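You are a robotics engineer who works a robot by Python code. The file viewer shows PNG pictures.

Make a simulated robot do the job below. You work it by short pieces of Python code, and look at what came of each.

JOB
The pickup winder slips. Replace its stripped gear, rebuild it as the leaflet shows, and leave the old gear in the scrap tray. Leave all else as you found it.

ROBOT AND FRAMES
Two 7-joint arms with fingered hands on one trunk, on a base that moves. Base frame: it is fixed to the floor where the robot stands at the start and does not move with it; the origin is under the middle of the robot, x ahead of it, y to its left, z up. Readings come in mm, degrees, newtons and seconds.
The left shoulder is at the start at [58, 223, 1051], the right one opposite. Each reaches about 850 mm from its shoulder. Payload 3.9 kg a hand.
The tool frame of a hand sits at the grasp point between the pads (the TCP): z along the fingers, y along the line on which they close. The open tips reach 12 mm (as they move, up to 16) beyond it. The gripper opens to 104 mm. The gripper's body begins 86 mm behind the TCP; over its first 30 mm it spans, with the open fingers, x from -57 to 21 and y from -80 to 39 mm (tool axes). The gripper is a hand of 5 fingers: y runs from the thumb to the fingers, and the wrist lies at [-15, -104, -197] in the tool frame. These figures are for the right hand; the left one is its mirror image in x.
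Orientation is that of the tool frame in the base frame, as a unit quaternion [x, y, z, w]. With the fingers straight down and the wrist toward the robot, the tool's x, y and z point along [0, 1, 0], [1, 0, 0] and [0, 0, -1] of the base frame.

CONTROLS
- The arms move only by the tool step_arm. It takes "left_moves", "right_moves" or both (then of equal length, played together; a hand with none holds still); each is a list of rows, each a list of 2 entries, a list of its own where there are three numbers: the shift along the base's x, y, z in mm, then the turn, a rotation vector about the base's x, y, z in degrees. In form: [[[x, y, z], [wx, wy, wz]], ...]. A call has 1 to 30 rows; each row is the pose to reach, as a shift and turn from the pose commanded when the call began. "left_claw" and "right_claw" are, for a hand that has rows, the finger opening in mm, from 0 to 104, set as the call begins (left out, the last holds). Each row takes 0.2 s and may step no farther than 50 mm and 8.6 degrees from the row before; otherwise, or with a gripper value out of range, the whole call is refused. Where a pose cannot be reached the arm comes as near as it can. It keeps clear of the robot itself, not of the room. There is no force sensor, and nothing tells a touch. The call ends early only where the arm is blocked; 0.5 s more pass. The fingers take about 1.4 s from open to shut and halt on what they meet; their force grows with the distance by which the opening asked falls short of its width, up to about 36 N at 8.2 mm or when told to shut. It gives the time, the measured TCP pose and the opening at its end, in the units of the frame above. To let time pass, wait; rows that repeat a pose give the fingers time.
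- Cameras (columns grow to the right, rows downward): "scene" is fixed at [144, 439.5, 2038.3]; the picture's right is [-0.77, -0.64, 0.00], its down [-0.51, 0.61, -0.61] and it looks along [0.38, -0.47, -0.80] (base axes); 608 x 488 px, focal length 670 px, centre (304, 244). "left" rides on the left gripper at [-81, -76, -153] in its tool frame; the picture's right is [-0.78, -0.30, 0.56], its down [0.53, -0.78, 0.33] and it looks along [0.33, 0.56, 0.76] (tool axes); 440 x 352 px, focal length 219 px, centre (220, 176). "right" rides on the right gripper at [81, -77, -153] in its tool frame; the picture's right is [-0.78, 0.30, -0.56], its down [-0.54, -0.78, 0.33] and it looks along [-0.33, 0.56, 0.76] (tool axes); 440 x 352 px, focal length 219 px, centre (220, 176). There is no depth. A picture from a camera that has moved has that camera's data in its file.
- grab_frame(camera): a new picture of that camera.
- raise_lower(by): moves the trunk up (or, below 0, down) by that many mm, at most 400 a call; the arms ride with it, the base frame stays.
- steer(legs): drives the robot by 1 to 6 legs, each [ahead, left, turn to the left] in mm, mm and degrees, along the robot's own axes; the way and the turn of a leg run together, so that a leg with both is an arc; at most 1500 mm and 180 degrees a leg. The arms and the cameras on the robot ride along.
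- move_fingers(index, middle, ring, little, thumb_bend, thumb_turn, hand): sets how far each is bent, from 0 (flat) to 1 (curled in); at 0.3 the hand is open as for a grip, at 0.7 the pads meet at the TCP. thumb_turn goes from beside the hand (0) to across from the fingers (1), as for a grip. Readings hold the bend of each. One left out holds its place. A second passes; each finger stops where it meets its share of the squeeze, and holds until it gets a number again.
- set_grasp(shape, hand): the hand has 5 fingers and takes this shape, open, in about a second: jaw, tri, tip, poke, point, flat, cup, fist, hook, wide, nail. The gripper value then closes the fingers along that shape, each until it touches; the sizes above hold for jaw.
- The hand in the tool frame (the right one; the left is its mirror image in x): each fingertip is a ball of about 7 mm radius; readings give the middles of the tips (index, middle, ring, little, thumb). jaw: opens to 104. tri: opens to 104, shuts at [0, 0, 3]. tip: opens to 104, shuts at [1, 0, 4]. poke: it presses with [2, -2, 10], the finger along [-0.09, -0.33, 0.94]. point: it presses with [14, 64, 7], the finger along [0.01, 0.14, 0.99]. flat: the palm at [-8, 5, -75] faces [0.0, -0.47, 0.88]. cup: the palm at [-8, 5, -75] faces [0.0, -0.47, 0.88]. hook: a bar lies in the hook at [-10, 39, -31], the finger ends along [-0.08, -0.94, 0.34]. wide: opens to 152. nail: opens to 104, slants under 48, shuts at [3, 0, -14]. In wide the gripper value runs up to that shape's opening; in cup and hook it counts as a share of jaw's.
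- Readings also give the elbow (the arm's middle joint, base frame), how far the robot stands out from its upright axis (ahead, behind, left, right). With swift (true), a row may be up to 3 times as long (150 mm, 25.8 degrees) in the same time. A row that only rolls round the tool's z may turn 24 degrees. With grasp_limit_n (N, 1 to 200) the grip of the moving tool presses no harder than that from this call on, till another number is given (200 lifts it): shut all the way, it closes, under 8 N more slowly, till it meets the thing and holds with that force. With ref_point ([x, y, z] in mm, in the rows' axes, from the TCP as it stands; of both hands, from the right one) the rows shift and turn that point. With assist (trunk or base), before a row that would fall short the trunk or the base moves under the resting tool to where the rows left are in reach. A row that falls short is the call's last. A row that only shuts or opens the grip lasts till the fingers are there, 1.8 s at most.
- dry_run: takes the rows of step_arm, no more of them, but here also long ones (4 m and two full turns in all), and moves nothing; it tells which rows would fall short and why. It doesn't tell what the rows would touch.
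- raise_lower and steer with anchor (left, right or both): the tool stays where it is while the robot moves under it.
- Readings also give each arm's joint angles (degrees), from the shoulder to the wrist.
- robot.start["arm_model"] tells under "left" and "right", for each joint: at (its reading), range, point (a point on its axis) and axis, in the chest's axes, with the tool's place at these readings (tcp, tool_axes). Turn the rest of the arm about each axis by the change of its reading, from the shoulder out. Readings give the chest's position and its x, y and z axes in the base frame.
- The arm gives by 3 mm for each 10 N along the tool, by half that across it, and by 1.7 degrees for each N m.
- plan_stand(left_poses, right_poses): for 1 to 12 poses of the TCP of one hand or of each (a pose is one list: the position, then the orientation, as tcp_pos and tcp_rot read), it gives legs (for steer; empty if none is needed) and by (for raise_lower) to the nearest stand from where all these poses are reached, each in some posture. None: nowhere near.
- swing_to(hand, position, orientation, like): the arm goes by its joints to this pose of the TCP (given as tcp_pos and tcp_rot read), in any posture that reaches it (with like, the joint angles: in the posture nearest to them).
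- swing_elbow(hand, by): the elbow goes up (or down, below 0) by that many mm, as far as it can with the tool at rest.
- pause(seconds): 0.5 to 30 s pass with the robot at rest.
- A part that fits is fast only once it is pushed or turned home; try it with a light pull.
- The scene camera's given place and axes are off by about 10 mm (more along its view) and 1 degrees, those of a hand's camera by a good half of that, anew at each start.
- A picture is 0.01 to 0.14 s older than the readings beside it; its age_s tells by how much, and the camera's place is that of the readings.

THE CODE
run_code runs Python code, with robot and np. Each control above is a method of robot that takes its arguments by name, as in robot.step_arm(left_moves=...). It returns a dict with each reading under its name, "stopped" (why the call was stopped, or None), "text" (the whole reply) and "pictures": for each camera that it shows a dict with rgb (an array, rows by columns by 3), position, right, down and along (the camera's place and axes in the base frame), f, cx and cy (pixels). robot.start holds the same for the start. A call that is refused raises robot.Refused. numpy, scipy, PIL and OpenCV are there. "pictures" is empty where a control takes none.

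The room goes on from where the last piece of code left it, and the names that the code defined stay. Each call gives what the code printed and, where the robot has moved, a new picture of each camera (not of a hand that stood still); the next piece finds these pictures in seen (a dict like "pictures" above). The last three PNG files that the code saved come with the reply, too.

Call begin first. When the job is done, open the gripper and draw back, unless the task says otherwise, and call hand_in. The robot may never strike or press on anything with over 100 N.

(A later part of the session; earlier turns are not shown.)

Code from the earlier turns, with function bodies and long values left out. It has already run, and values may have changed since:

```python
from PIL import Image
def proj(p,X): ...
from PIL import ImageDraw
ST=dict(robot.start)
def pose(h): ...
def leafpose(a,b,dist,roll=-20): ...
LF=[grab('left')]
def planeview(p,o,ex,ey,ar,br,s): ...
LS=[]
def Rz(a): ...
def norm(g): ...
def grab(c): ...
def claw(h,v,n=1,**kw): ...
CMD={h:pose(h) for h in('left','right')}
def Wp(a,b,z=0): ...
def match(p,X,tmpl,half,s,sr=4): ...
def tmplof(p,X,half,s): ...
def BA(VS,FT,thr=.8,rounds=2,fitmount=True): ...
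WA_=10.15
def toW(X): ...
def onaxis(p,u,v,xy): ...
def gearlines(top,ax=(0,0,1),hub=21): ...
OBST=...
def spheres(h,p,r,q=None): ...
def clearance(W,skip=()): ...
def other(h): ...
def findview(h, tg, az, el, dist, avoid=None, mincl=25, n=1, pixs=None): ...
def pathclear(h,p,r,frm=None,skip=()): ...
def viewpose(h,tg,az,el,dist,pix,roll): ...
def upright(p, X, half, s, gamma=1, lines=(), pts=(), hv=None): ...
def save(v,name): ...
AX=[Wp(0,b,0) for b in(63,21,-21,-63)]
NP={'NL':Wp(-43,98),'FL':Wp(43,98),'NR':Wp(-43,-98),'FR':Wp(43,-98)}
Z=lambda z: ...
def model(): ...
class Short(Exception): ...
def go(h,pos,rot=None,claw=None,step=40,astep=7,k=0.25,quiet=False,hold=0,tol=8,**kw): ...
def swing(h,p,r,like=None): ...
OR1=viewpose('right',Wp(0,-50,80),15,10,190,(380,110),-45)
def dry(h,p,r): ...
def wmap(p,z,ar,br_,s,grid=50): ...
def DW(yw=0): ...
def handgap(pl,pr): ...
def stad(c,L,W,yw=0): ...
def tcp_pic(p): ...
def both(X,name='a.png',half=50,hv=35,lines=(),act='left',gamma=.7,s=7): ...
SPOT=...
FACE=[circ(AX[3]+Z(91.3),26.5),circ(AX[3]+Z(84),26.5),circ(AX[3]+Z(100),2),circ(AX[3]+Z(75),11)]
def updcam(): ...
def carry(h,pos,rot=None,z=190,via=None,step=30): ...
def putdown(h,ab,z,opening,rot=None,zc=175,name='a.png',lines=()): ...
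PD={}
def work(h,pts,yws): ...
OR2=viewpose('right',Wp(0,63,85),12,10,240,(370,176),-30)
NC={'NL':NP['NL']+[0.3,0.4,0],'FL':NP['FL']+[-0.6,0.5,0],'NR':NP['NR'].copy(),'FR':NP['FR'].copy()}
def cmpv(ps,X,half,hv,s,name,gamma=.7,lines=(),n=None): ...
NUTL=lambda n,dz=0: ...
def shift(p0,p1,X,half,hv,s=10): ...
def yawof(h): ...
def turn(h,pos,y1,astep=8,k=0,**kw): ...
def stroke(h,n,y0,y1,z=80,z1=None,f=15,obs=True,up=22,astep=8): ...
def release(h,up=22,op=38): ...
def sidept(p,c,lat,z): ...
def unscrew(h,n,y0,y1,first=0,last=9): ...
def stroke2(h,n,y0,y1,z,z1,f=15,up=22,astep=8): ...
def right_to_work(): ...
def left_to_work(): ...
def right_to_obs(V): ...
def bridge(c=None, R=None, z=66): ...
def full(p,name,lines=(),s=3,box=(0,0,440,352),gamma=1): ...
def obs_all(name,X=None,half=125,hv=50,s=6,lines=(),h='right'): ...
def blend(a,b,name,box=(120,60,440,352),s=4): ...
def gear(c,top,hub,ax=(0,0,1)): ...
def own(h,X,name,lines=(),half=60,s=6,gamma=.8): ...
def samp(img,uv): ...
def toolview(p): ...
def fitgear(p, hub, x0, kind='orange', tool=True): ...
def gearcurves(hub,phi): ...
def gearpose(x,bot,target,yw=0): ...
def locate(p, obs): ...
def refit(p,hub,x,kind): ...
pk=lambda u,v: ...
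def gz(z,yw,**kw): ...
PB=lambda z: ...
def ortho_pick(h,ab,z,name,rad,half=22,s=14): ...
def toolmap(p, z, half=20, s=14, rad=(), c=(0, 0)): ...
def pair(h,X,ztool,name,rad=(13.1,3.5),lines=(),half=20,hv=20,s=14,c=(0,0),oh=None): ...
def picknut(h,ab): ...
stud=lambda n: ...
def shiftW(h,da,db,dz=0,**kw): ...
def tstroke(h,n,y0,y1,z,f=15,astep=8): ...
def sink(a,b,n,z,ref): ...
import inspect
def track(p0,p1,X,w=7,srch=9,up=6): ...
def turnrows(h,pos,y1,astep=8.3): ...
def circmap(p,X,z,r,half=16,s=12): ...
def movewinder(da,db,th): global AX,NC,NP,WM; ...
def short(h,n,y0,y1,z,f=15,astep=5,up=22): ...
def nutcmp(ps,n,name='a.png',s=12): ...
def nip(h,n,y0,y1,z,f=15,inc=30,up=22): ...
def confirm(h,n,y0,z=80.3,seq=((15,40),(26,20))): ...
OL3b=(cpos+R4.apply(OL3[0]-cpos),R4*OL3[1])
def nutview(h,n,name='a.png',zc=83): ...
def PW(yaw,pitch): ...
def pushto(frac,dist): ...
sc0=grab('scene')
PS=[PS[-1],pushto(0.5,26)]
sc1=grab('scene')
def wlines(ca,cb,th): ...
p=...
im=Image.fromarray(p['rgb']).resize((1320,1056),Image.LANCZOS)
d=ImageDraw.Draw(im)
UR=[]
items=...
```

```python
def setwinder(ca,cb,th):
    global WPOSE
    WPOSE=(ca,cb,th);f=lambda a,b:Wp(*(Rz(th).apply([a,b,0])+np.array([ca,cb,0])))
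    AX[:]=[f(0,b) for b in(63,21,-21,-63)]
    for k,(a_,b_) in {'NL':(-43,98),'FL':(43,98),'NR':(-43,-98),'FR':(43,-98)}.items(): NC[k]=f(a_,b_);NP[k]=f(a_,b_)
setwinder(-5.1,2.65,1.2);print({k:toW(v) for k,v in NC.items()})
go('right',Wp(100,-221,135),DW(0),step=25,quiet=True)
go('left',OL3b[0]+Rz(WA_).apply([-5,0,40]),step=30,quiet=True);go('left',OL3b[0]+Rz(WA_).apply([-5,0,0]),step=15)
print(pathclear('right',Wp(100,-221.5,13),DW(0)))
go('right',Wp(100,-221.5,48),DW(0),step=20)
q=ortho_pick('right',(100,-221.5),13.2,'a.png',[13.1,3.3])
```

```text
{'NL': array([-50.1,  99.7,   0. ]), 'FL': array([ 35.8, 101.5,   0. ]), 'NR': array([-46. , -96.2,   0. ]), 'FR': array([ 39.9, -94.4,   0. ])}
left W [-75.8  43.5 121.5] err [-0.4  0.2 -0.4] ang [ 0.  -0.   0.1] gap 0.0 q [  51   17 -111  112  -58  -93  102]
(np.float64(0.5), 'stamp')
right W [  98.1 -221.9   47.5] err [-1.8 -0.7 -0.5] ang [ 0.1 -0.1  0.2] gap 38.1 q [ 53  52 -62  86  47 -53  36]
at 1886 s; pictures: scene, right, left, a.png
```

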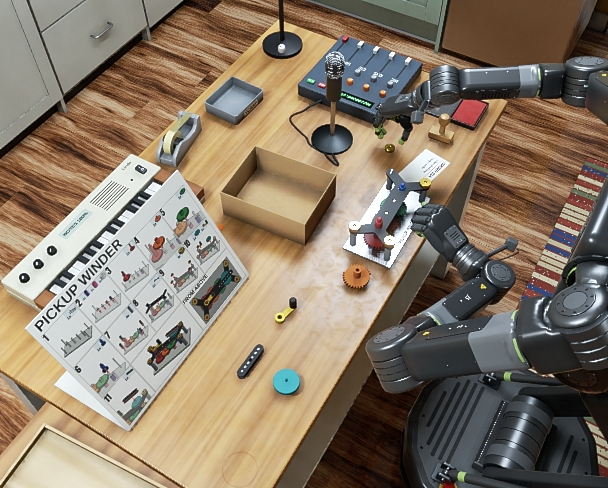

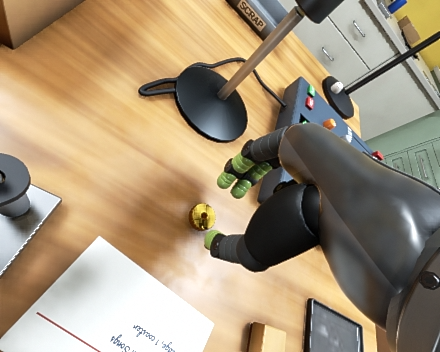

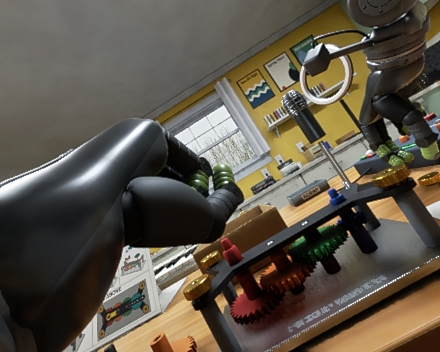

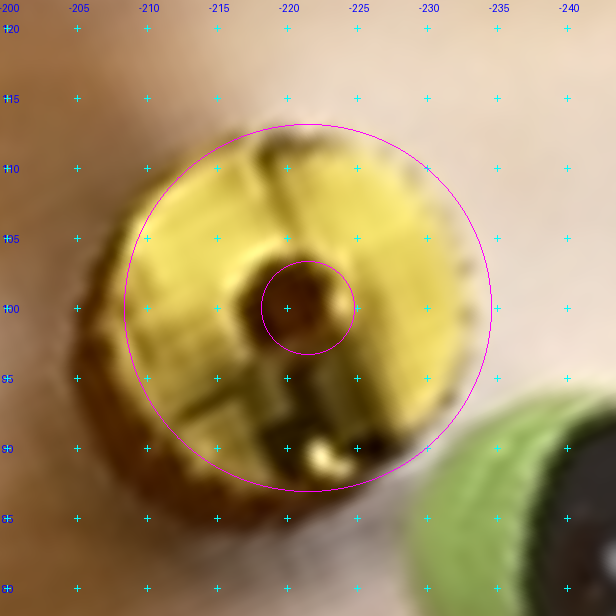

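```python
print(OBST['stamp'])
picknut('right',(99.9,-220.4))
go('right',Wp(99,-215,118),step=15,quiet=True)
go('right',NC['FR']+Z(115),step=25,quiet=True)
print(robot.dry_run(right_moves=turnrows('right',NC['FR']+Z(110),105))['text'].split('\n')[0])
turn('right',NC['FR']+Z(110),105,k=.25);print(ST['right_joint angles'])
go('right',NC['FR']+Z(96),step=6)
a,o=nutview('right','FR')
```

```text
([-70, -480, 0], [120, -280, 80])
19.7 [[7.7, 16.0, 3.9], [-9.0, 17.2, 2.4], [-24.3, -4.0, -65.6], [-36.7, -6.0, -70.2], [-0.2, -18.3, 3.4]]
every row is in reach
[66.9, 37.7, -63.5, 67.6, 105.0, -86.1, -80.7]
right W [ 39.  -94.1  95.8] err [-1.   0.2 -0.2] ang [ 0.2  0.  -0.3] gap 19.5 q [ 66  37 -64  67 104 -85 -82]
a.png cmd [ 39.7 -94.3  96. ] pic-cmd [-0.5 -2.  -1.3] gap 19.5 [15.7, 17.3, -19.0]
own picture right = [ 0.9 -0.5]
obs picture right = [-0.4 -0.9]
tool x,y in W [[-0.97, -0.25], [-0.25, 0.97]]
at 1900 s; pictures: scene, right, a.png
```

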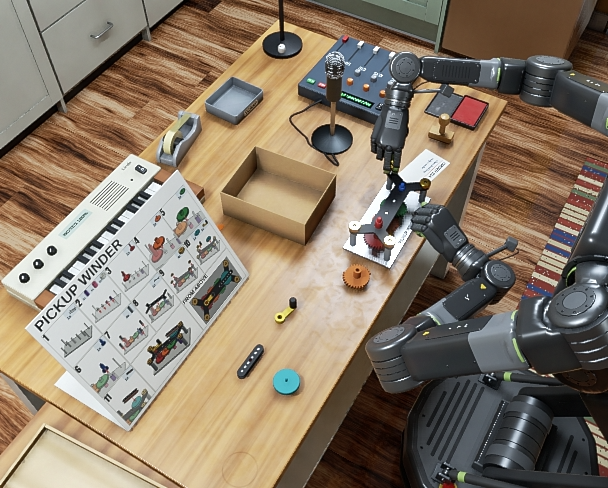

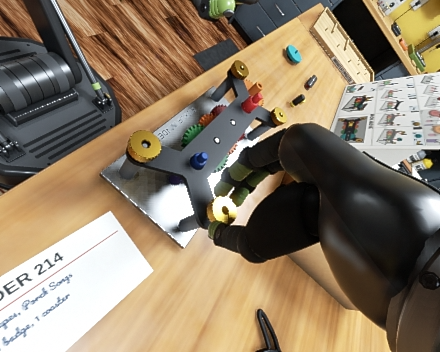

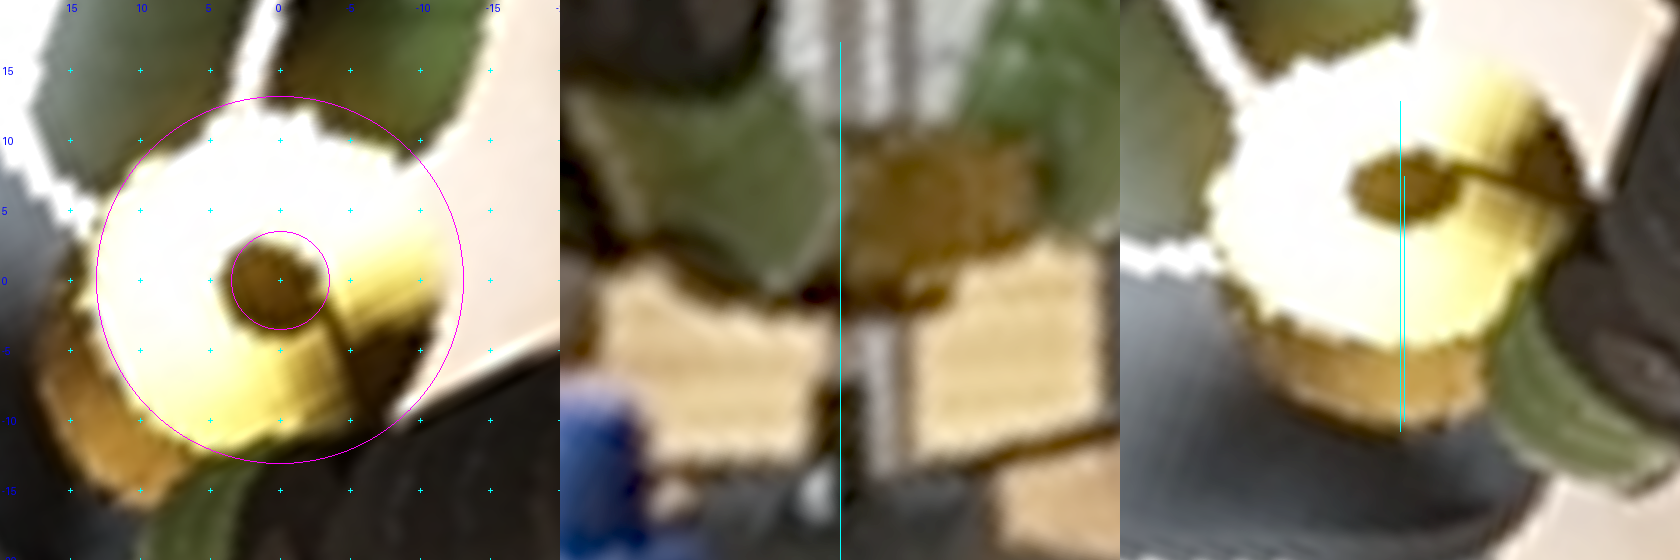

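```python
shiftW('right',0.2,0.5,7)
a,o=nutview('right','FR',zc=87)
```

```text
a.png cmd [ 39.9 -93.8 103. ] pic-cmd [ 0.4 -2.6  0. ] gap 16.8 [15.7, 16.5, -16.8]
own picture right = [ 0.9 -0.5]
obs picture right = [-0.4 -0.9]
tool x,y in W [[-0.97, -0.25], [-0.25, 0.97]]
at 1901 s; pictures: scene, right, a.png
```

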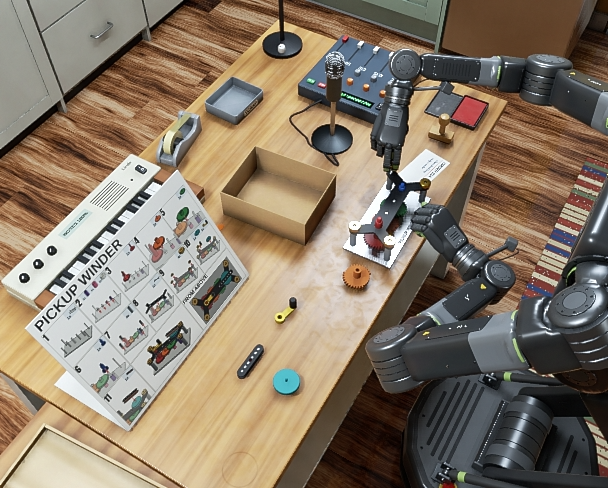

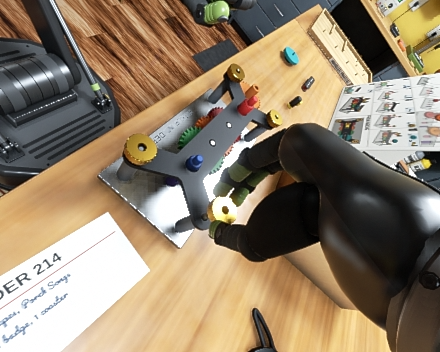

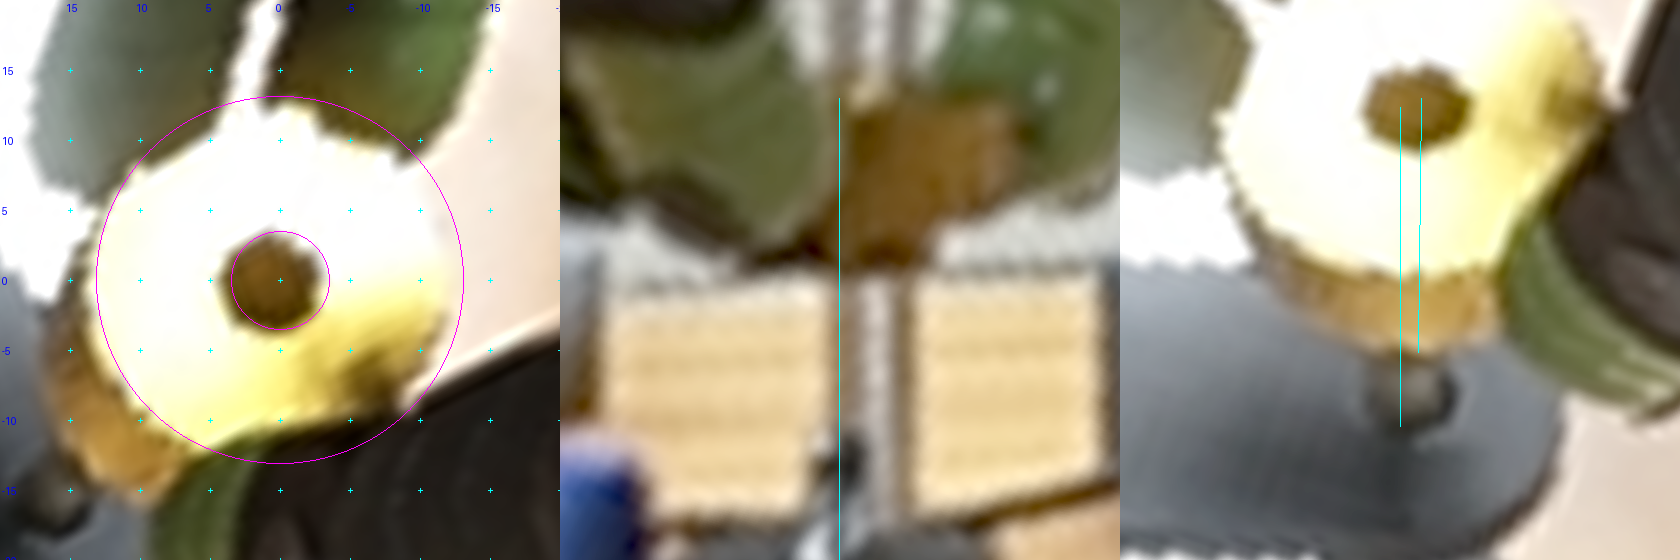

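```python
shiftW('right',-0.5,0,-11,step=5)
w=toW(CMD['right'][0]);print(w)
go('right',Wp(w[0],w[1],82.7),step=0.7,k=0,quiet=True)
a,o=nutview('right','FR',zc=77)
```

```text
[ 39.4 -93.8  92. ]
a.png cmd [ 39.4 -93.8  82.7] pic-cmd [-0.9 -0.8  1.9] gap 19.0 [15.2, 15.8, -17.8]
own picture right = [ 0.9 -0.5]
obs picture right = [-0.4 -0.9]
tool x,y in W [[-0.97, -0.25], [-0.25, 0.97]]
at 1905 s; pictures: scene, right, a.png
```

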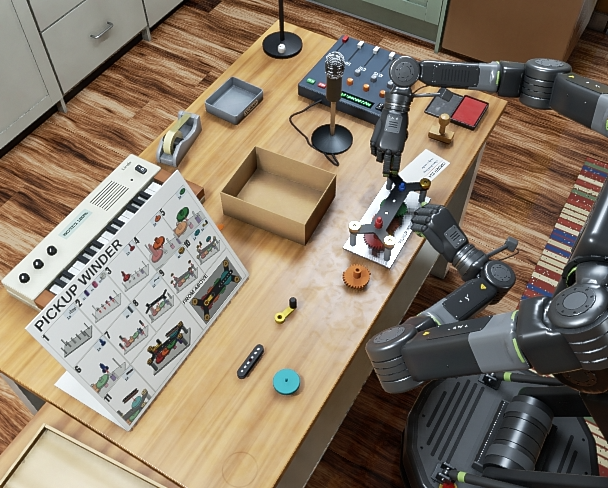

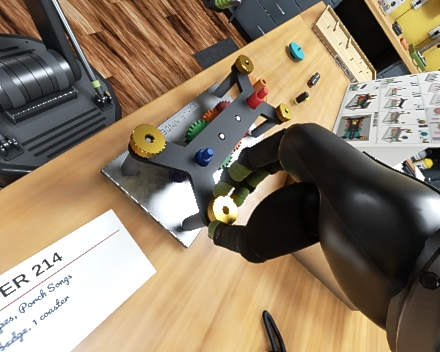

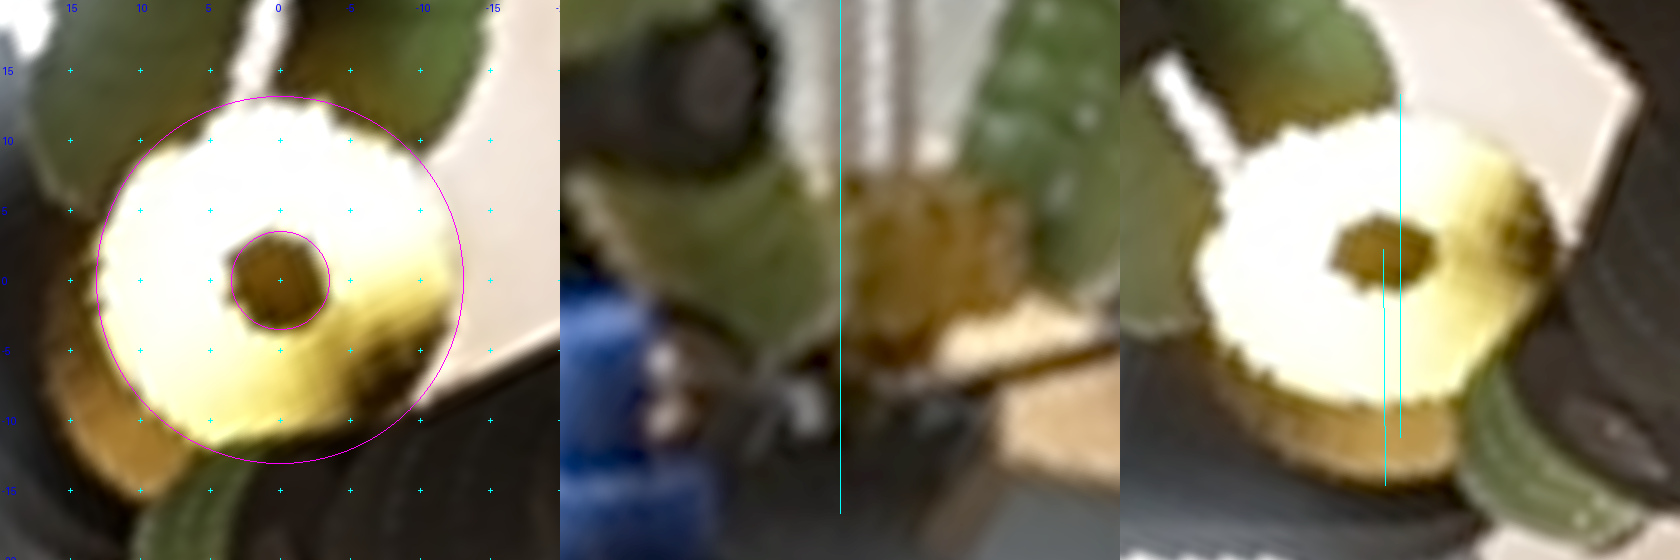

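```python
def release(h,up=22,op=38):
    if ST[h+'_finger_gap']<12.3:
        print('grip lost: lift first');go(h,CMD[h][0]+Z(up),step=8,k=0,quiet=True,tol=20);claw(h,op,1);return grab(other(h))
    claw(h,op,1);go(h,CMD[h][0]+Z(up),step=15,k=0,quiet=True);return grab(other(h))
def stroke2(h,n,y0,y1,z,z1,f=15,up=22,astep=8):
    c=NC[n]
    turn(h,c+Z(z+up),y0,astep=8.3,k=0.15)
    go(h,c+Z(z),DW(y0),step=12,k=0,quiet=True)
    claw(h,11,1,grasp_limit_n=f)
    turn(h,c+Z(z1),y1,astep=astep)
    return grab(other(h))
rows=turnrows('right',NC['FR']+Z(81.5),-72,7);t=robot.dry_run(right_moves=rows)['text'].split('\n')[0];print(t);assert t.startswith('every')
turn('right',NC['FR']+Z(81.5),-72,astep=7);print(ST['right_finger_gap'],pose('right')[0]-CMD['right'][0],ST['right_joint angles'])
T=[release('right')]
for z in (82,81.5):
    T.append(tstroke('right','FR',105,-72,z))
    print(sink(T[0],T[-1],'FR',80,NC['FR']+Z(55)))
nutcmp(T,'FR')
```

```text
every row is in reach
17.9 [-0.4  0.1  1.5] [63.9, 27.2, -73.5, 90.2, 35.0, -115.5, 122.4]
gap 18.9 yaw lag -0.1 [0.8 1.1 1.1] (np.float64(-0.4), 0.98, 1.0)
gap 19.5 yaw lag -0.0 [0.8 1.3 0.5] (np.float64(-0.8), 0.95, 0.99)
at 1945 s; pictures: scene, right, a.png
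```

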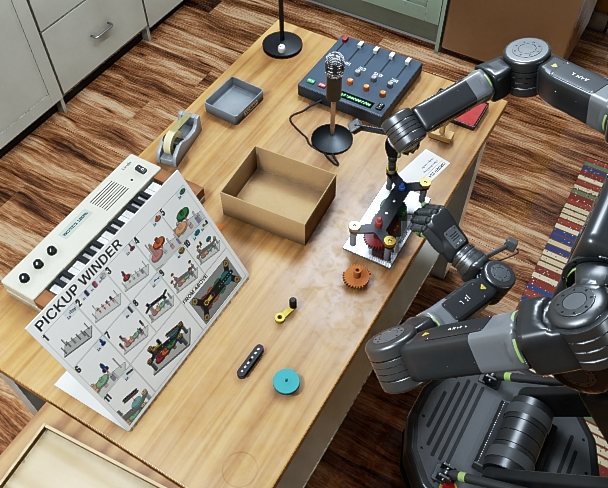

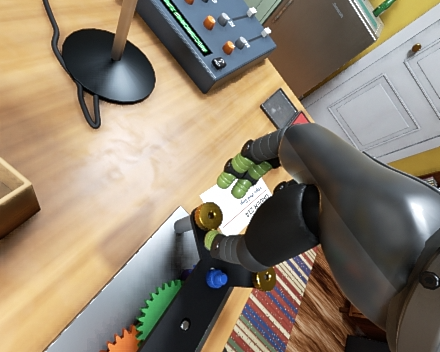

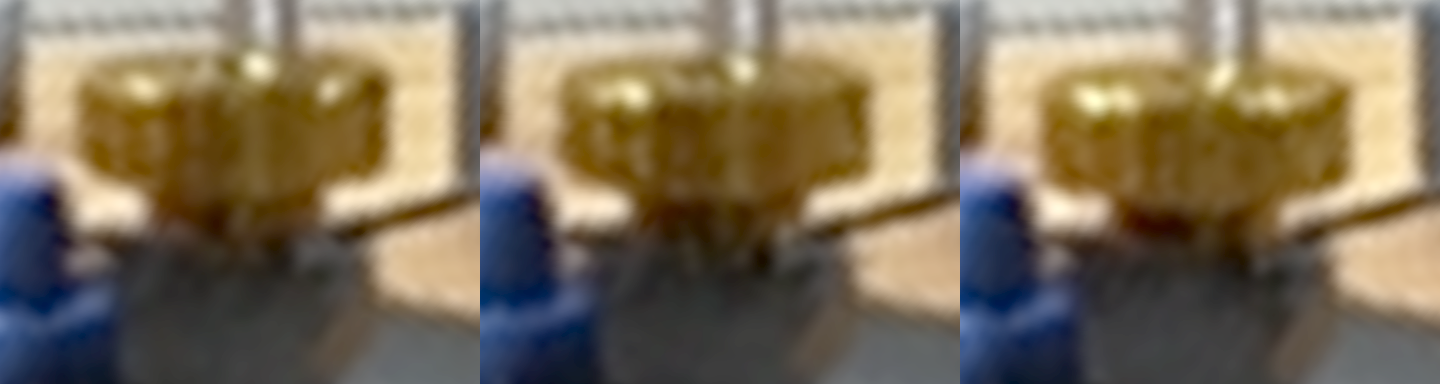

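```python
def nip(h,n,y0,y1,z,f=15,inc=20,up=22):
    c=NC[n]
    turn(h,c+Z(z+up),y0,astep=8.3,k=0.15)
    go(h,c+Z(z),DW(y0),step=12,k=0,quiet=True)
    claw(h,11,1,grasp_limit_n=f)
    y=y0;slip=False;log=[f"start g{ST[h+'_finger_gap']} tx{ST[h+'_fingertips'][4][0]}"]
    while y>y1+1:
        if ST[h+'_finger_gap']<14: slip=True;break
        y=max(y1,y-inc)
        go(h,c+Z(z),DW(y),astep=5,k=0,quiet=True,tol=20)
        e=pose(h)[0]-CMD[h][0];ft=np.array(ST[h+'_fingertips']);lag=(pose(h)[1]*CMD[h][1].inv()).as_rotvec(degrees=True)[2]
        log.append(f"{y}: e{np.linalg.norm(e):.1f} tx{ft[4,0]:.1f} g{ST[h+'_finger_gap']} l{lag:.1f}")
        if np.linalg.norm(e)>3.5 or abs(ft[4,0])>4 or ST[h+'_finger_gap']<14.5: slip=True;break
    print(' | '.join(log),'SLIP' if slip else '')
    return release(h),slip
for z in (80.8,80.4,80.2,80.2):
    T.append(tstroke('right','FR',105,-70,z))
    print(sink(T[0],T[-1],'FR',80,NC['FR']+Z(55)))
for i in range(3):
    t,s_=nip('right','FR',105,-70,79.8);T.append(t);print(sink(T[0],T[-1],'FR',80,NC['FR']+Z(55)))
    if s_: break
nutcmp(T[-3:],'FR')
```

```text
gap 18.5 yaw lag -0.4 [0.7 0.7 0.1] (np.float64(-1.2), 0.96, 0.99)
gap 19.1 yaw lag 0.1 [-0.2  1.7  0.4] (np.float64(-1.7), 0.95, 0.99)
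gap 19.5 yaw lag -0.2 [-0.3  2.4  1.3] (np.float64(-2.3), 0.91, 0.99)
gap 20.6 yaw lag -0.1 [-2.   1.   0.1] (np.float64(-2.7), 0.92, 0.99)
start g19.7 tx0.1 | 85: e0.8 tx-0.8 g18.6 l0.0 | 65: e0.8 tx-1.1 g19.1 l0.0 | 45: e0.6 tx0.1 g19.1 l0.3 | 25: e0.5 tx-0.5 g17.9 l0.2 | 5: e0.6 tx-1.2 g18.0 l-0.0 | -15: e0.6 tx-1.2 g17.3 l0.1 | -35: e0.5 tx-1.2 g17.2 l0.1 | -55: e0.4 tx-1.2 g17.1 l0.0 | -70: e0.5 tx-1.2 g17.1 l0.1 
(np.float64(-3.0), 0.92, 0.98)
start g19.1 tx-0.5 | 85: e0.6 tx-0.7 g19.5 l0.0 | 65: e0.4 tx-0.7 g19.4 l0.0 | 45: e0.4 tx-0.1 g18.7 l0.0 | 25: e1.4 tx-0.6 g18.3 l0.3 | 5: e1.5 tx0.4 g18.9 l0.8 | -15: e5.2 tx4.6 g17.4 l0.4 SLIP
(np.float64(-3.0), 0.9, 0.91)
at 2043 s; pictures: scene, right, a.png
```

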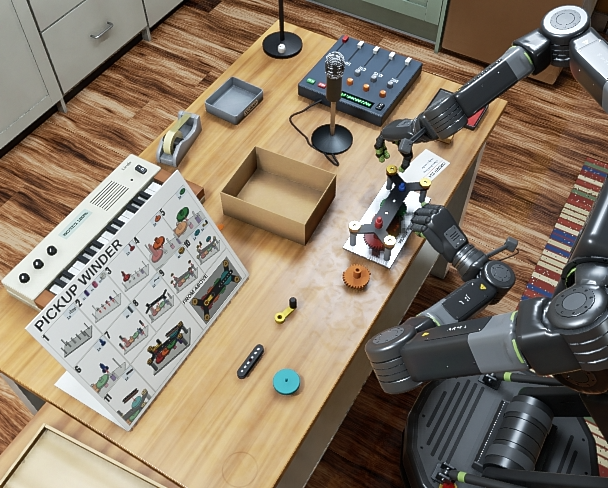

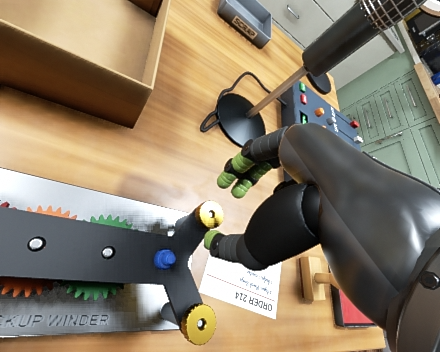

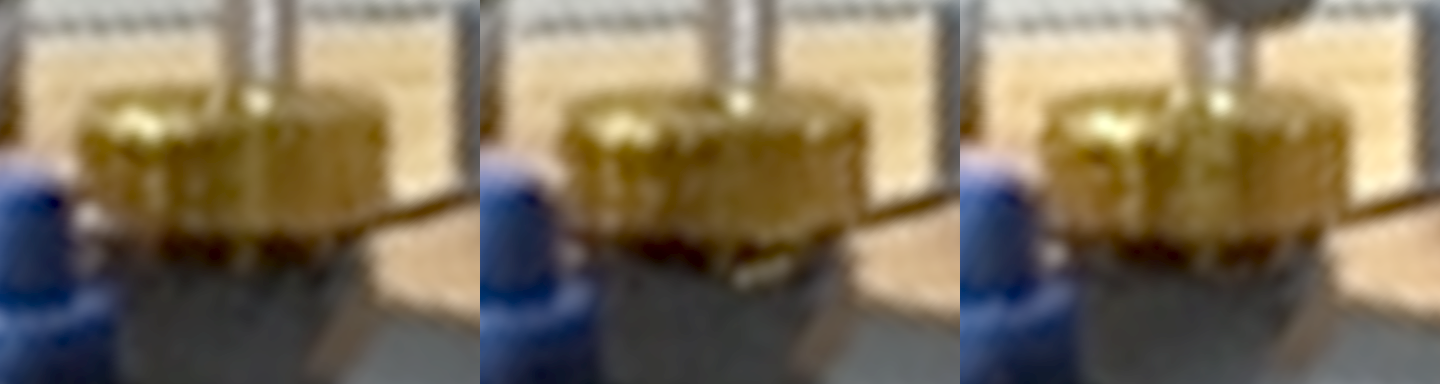

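```python
b0=grab('left')
for k in range(2):
    t,s_=nip('right','FR',20,-4,79.8,f=20,inc=8);print(sink(T[0],t,'FR',80,NC['FR']+Z(55)))
go('right',CMD['right'][0]+Z(12),step=12,quiet=True);go('right',NC['NR']+Z(114),DW(20),step=20,quiet=True)
b1=grab('left')
t,s_=nip('right','NR',20,-12,79.8,f=20,inc=8);print(sink(b1,t,'NR',80,NC['NR']+Z(55)))
for k,X in (('NL',NC['NL']+Z(72)),('NRb',NC['NR']+Z(30)),('FR',NC['FR']+Z(72)),('bg',Wp(250,-183,100))): print(k,track(b0,t,X)[1:])
nutcmp([b1,t],'NR')
```

```text
start g19.4 tx0.0 | 12: e1.0 tx-2.7 g18.2 l0.3 | 4: e1.7 tx-3.2 g17.5 l0.4 | -4: e1.2 tx-4.2 g17.5 l0.3 SLIP
(np.float64(-3.2), 0.87, 0.92)
start g18.0 tx-0.3 | 12: e1.0 tx-2.5 g16.8 l0.1 | 4: e2.3 tx-3.8 g16.2 l0.1 | -4: e2.7 tx-1.7 g16.2 l-0.2 
(np.float64(-3.2), 0.89, 0.92)
start g18.4 tx0.4 | 12: e2.1 tx-2.1 g17.9 l0.2 | 4: e1.8 tx-3.8 g16.4 l0.4 | -4: e1.5 tx-3.0 g16.7 l0.7 | -12: e1.3 tx-1.8 g16.7 l0.4 
(np.float64(0.0), 0.95, 1.0)
NL (array([0., 0.]), np.float32(0.9723448))
NRb (array([0. , 0.8]), np.float32(0.99529946))
FR (array([-0.3,  0.3]), np.float32(0.823058))
bg (array([ 9. , -4.3]), np.float32(0.5520212))
at 2071 s; pictures: scene, right, a.png
```

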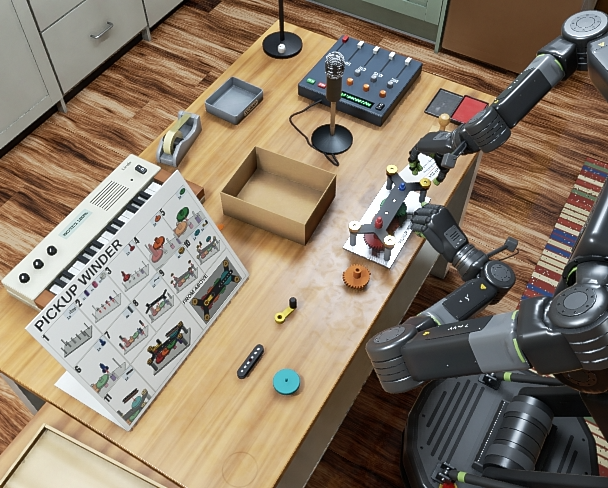

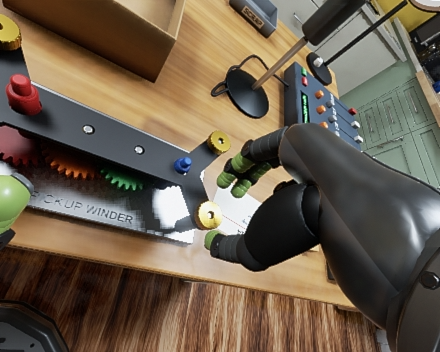

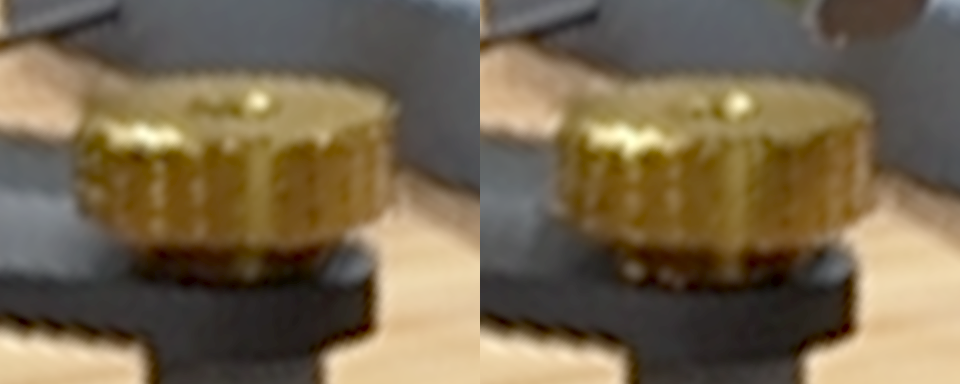

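```python
go('right',Wp(-30,-110,150),DW(0),step=20,quiet=True)
go('right',Wp(20,-150,200),DW(0),quiet=True)
left_to_work()
dW=Rz(WA_).apply([-5,1.5,0])
OR1b=(OR1[0]+dW,OR1[1]);OR2b=(OR2[0]+dW,OR2[1]);print(toW(OR1b[0]),toW(OR2b[0]))
right_to_obs(OR1b)
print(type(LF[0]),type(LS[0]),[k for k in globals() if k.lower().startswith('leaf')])
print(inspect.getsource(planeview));print(FACE and len(FACE), PD.keys(), SPOT)
```

```text
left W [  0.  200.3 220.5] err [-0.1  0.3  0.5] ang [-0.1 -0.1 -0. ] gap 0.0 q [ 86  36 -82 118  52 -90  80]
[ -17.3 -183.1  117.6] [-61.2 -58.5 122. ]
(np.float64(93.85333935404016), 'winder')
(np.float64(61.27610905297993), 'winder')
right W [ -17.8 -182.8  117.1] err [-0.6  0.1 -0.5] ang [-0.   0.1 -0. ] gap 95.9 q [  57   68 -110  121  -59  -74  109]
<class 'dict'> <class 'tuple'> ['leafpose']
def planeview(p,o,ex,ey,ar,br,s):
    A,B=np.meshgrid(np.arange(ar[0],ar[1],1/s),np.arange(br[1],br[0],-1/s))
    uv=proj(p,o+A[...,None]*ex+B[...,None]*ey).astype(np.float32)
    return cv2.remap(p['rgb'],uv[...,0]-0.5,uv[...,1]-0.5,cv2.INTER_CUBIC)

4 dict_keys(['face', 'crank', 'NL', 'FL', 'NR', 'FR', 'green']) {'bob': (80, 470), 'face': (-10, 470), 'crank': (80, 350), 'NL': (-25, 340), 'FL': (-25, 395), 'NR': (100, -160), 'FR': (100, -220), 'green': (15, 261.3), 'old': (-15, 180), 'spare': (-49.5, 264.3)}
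at 2086 s; pictures: scene, right, left
```

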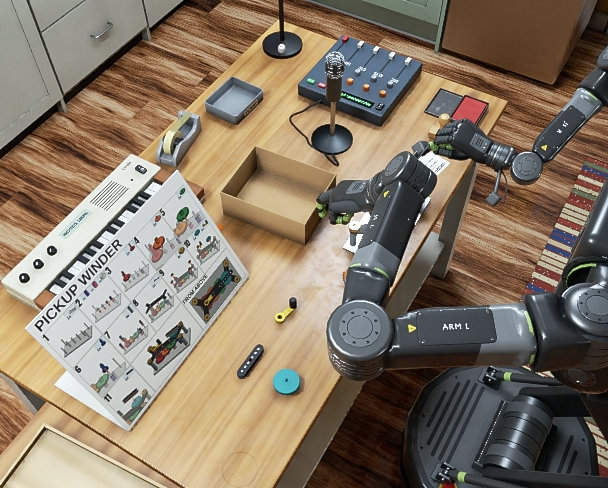

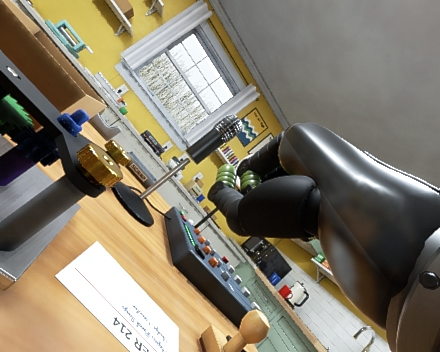

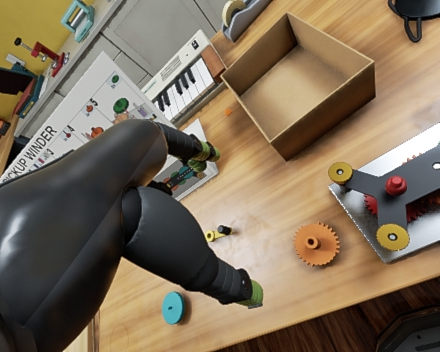

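```python
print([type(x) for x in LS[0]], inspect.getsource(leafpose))
pl=grab('left')
Image.fromarray(pl['rgb'][82:142,199:259]).resize((600,600),Image.LANCZOS).save('b.png')
ps=[LF[0]]+[x for t in LS for x in t if isinstance(x,dict) and 'rgb' in x]
print(len(ps))
ims=[np.array(Image.fromarray(p['rgb']).resize((660,528),Image.LANCZOS)) for p in ps[:6]]
while len(ims)<6: ims.append(ims[0]*0)
Image.fromarray(np.vstack([np.hstack(ims[:3]),np.hstack(ims[3:6])])).save('a.png')
```

```text
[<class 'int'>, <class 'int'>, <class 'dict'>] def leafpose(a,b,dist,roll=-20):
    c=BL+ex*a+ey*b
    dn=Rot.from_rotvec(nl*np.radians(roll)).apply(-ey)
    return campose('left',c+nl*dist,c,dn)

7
at 2088 s; pictures: b.png, a.png
```

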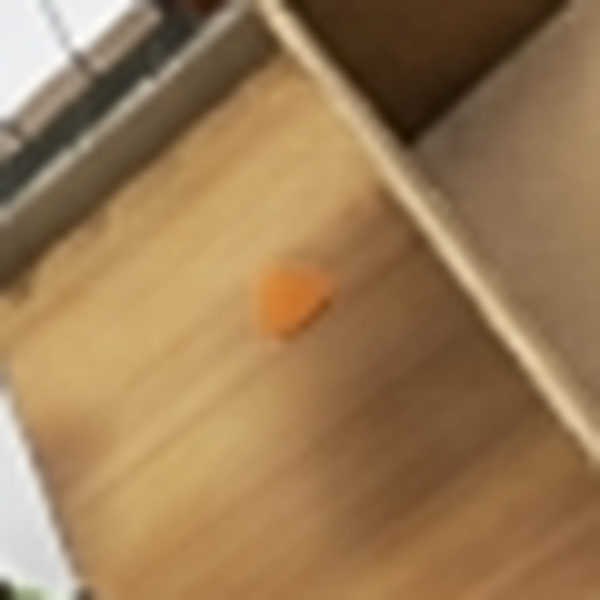

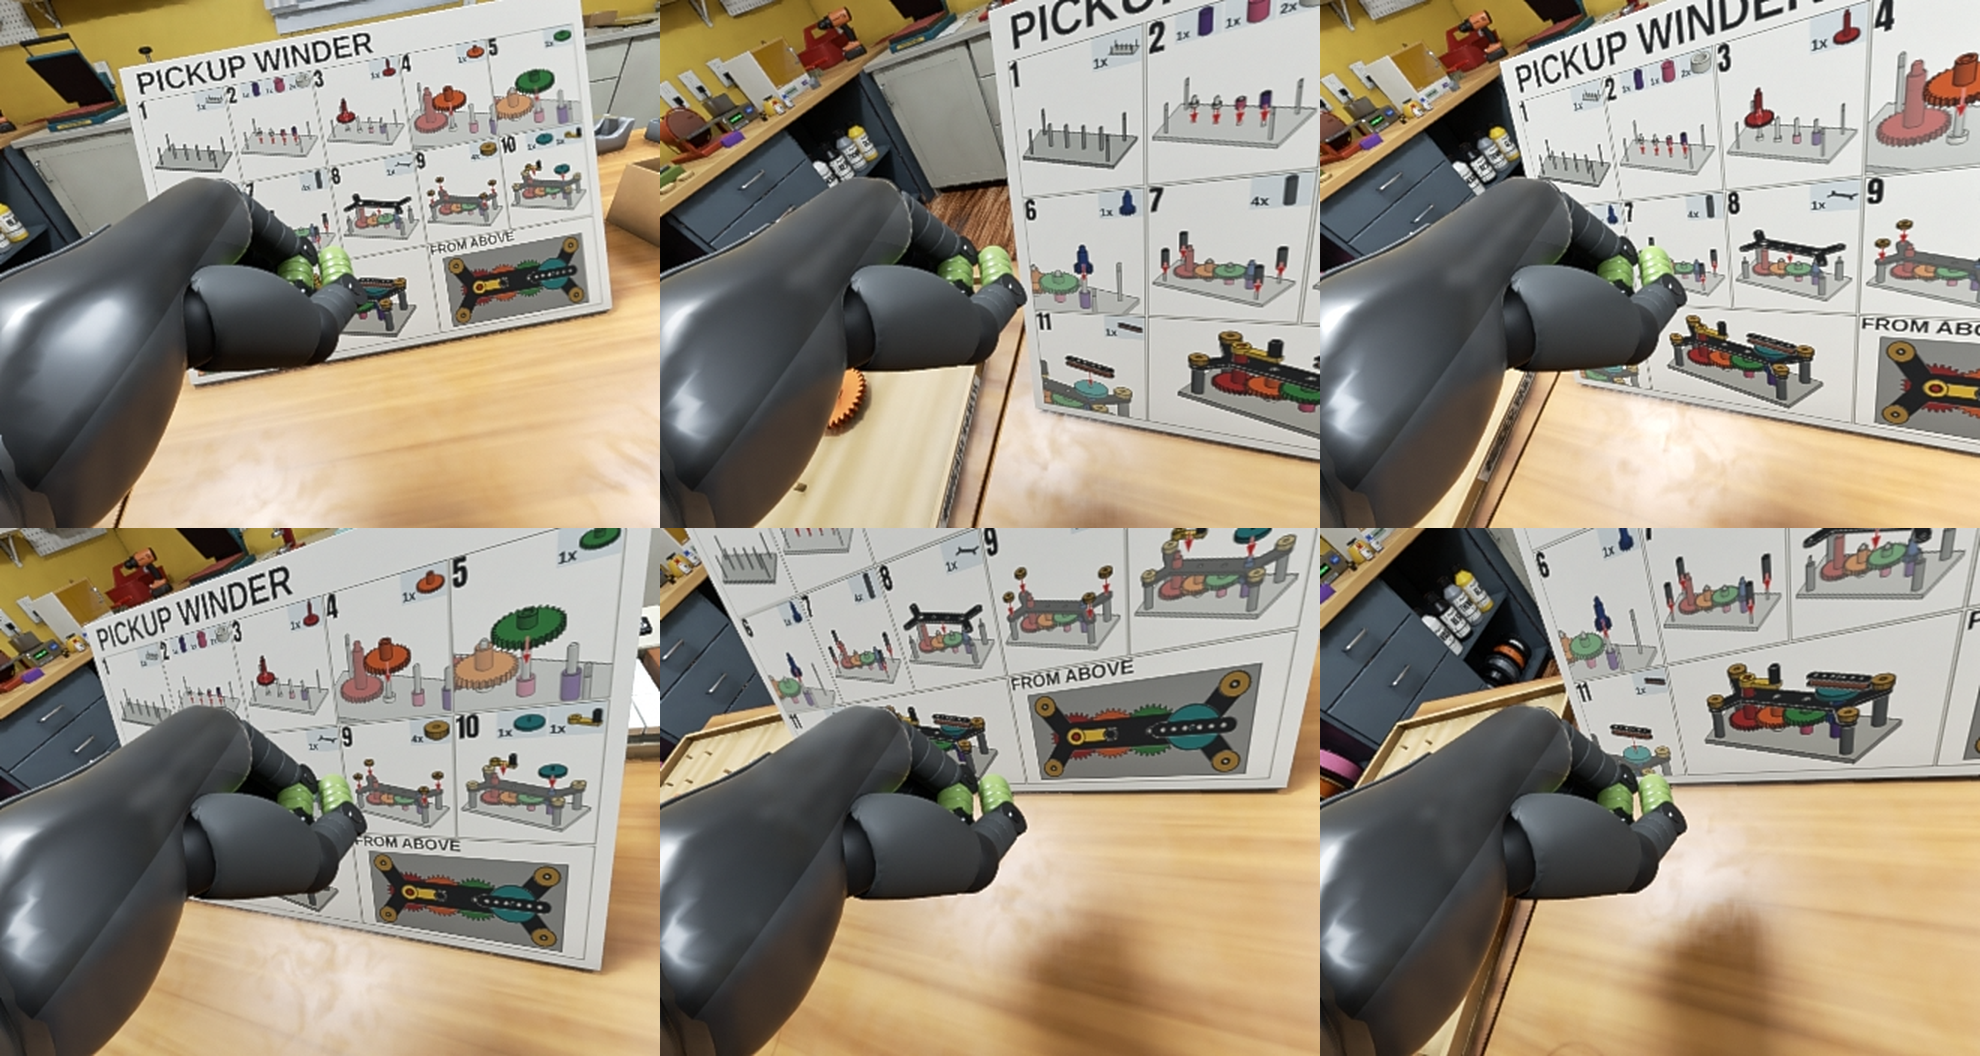

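```python
go('left',Wp(-10,470,150),DW(0),claw=70,step=35,quiet=True)
go('left',Wp(-10,470,55),DW(0),step=20)
q=ortho_pick('left',(-10,470),17.3,'a.png',[26.5,2.2],half=36,s=10)
print(ST['left_fingertips'])
```

```text
left W [ -8.  470.2  55.2] err [2.  0.5 0.2] ang [-0.1 -0.2 -0. ] gap 71.2 q [ 68  75 -91 110  43 -44  57]
[[-7.6, 42.4, 3.6], [9.5, 41.4, 3.7], [25.2, -7.3, -56.4], [36.3, -8.0, -60.6], [0.3, -42.8, 3.1]]
at 2094 s; pictures: scene, left, a.png
```

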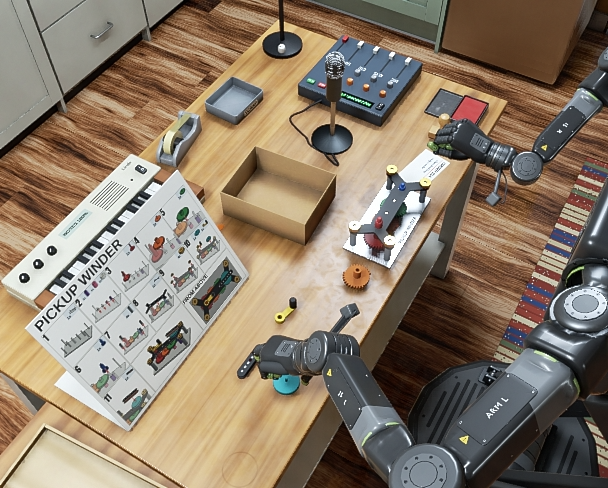

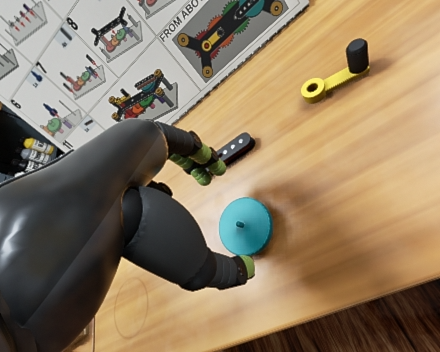

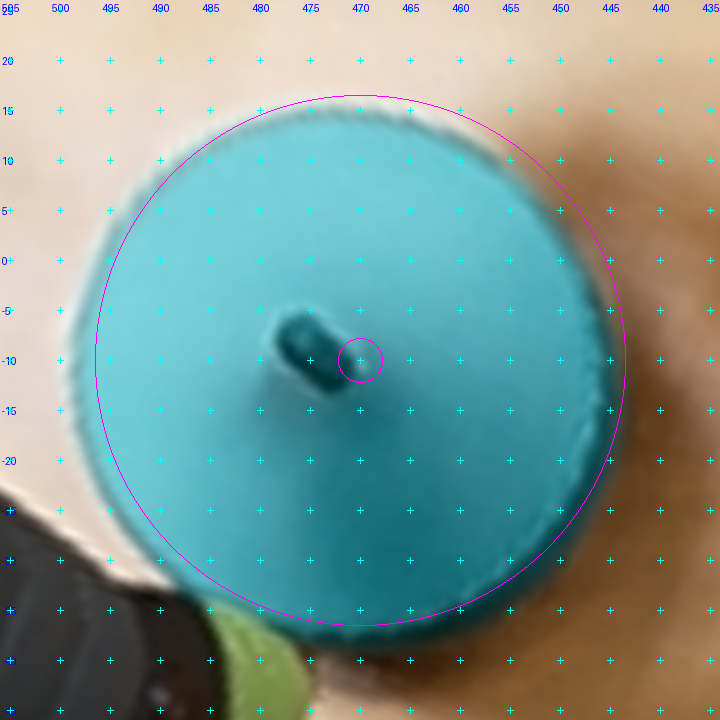

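```python
go('left',Wp(-11.7,472.5,16),step=6,quiet=True)
claw('left',54,2,grasp_limit_n=20);claw('left',45,3)
go('left',CMD['left'][0]+Z(15),step=3,k=0,quiet=True);print(ST['left_finger_gap'],ST['left_fingertips'])
assert ST['left_finger_gap']>45
go('left',Wp(-11,472,145),step=15,quiet=True)
print(handgap((AX[3]+Z(92),DW(0)),OR1b),handgap((AX[3]+Z(140),DW(0)),OR1b))
go('left',AX[3]+Z(140),step=25,quiet=True)
go('left',AX[3]+Z(108),step=8)
def partview(h,X,zt,rad,name='a.png',half=30,hv=24,s=10,zc=95):
    ln=[np.array([X+Z(60),X+Z(125)])]
    a=grab(h);o=grab(other(h));tp,tr=tcp_pic(a)
    A=toolmap(a,zt,half,s,rad,(0,0));B=upright(o,X+Z(zc),half,s,gamma=.7,hv=half,lines=ln)['rgb'];C=upright(a,X+Z(zc),half,s,gamma=.75,hv=half,lines=ln+[np.array([tp,tp-Z(35)])])['rgb']
    Image.fromarray(np.hstack([A,B,C])).save(name)
    print('cmd',toW(CMD[h][0]),'pic-cmd',Rz(-WA_).apply(tp-CMD[h][0]),'gap',ST[h+'_finger_gap'],[ST[h+'_fingertips'][i][1] for i in(0,1,4)])
    for nm,p in (('own',a),('obs',o)):
        d=toW(X)-toW(p['position']);d=d[:2]/np.linalg.norm(d[:2]);print(nm,'picture right =',np.round([d[1],-d[0]],2))
    return a,o
a,o=partview('left',AX[3],-1.3,(26.5,2.2))
```

```text
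46.4 [[-9.0, 30.4, 4.3], [9.6, 30.8, 4.4], [25.2, -5.5, -64.6], [37.4, -6.1, -69.8], [0.1, -31.9, 3.4]]
15.892572605082336 54.041685117360146
left W [ -3.3 -59.1 108.9] err [0.3 1.4 0.9] ang [ 0. -0. -0.] gap 46.2 q [ 75  -9 -90  78  37 -88  89]
cmd [ -3.6 -60.  108.2] pic-cmd [ 0.8  1.  -0. ] gap 46.2 [28.9, 30.8, -31.9]
own picture right = [ 0.7 -0.7]
obs picture right = [ 0.2 -1. ]
at 2110 s; pictures: scene, left, a.png
```

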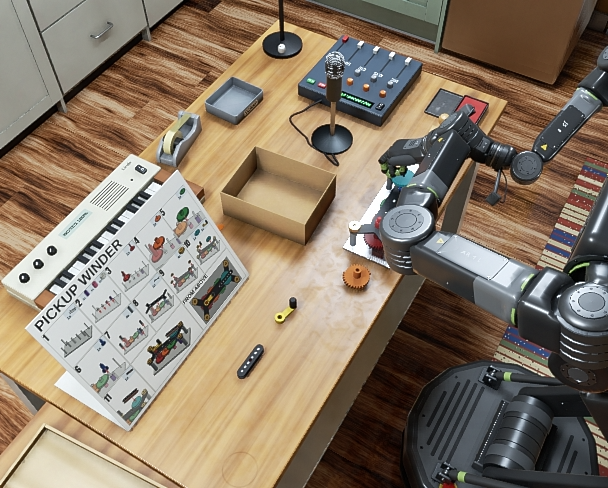

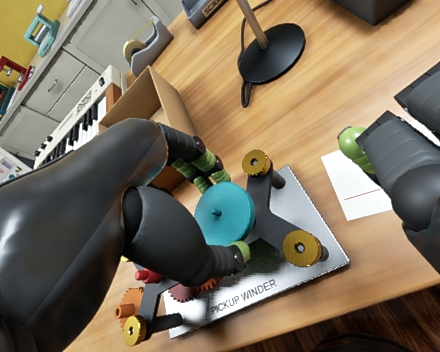

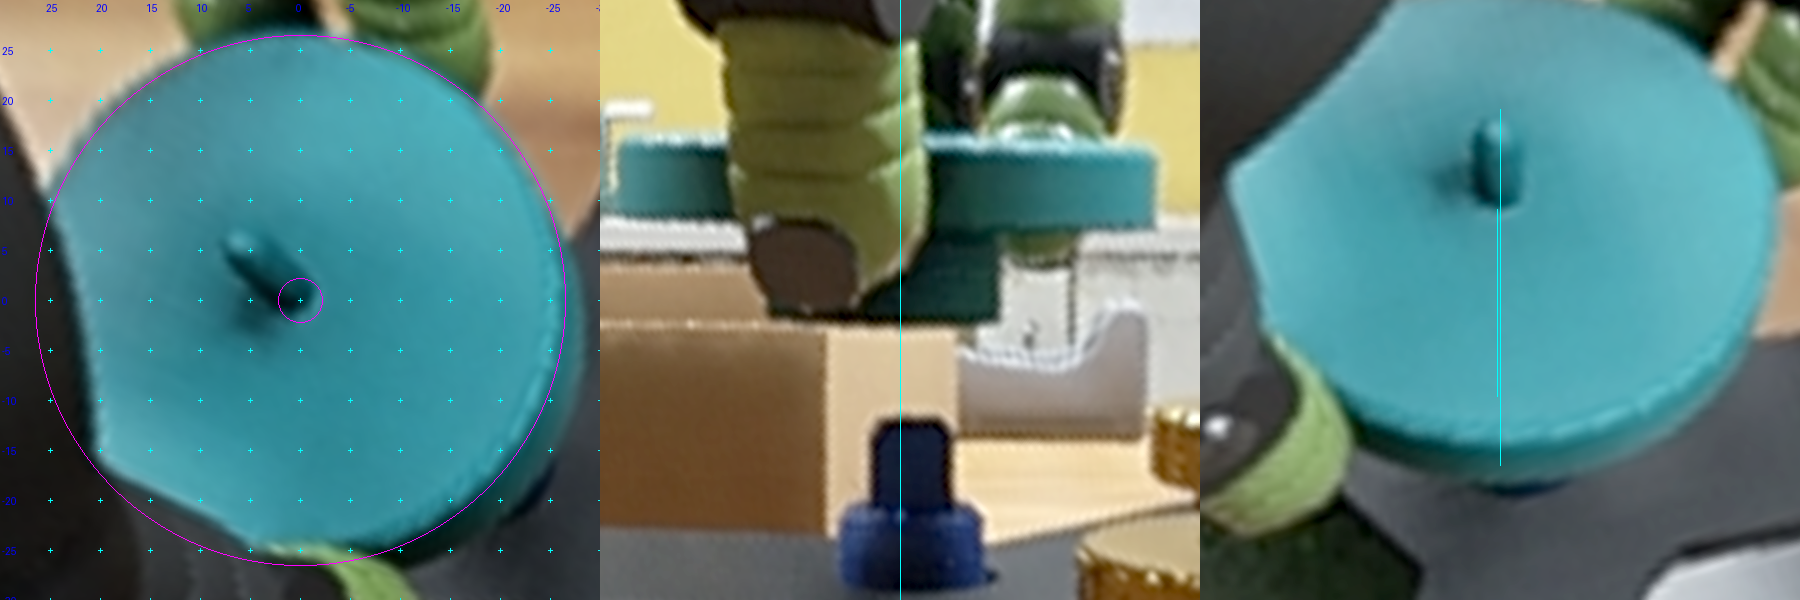

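```python
shiftW('left',0.8,-2.6,14)
a,o=partview('left',AX[3],-1.3,(26.5,2.2),zc=98,half=32,s=10)
```

```text
cmd [ -2.8 -62.6 122.2] pic-cmd [ 1.5  0.2 -1.2] gap 46.2 [28.9, 30.8, -31.9]
own picture right = [ 0.7 -0.7]
obs picture right = [ 0.2 -1. ]
at 2111 s; pictures: scene, left, a.png
```

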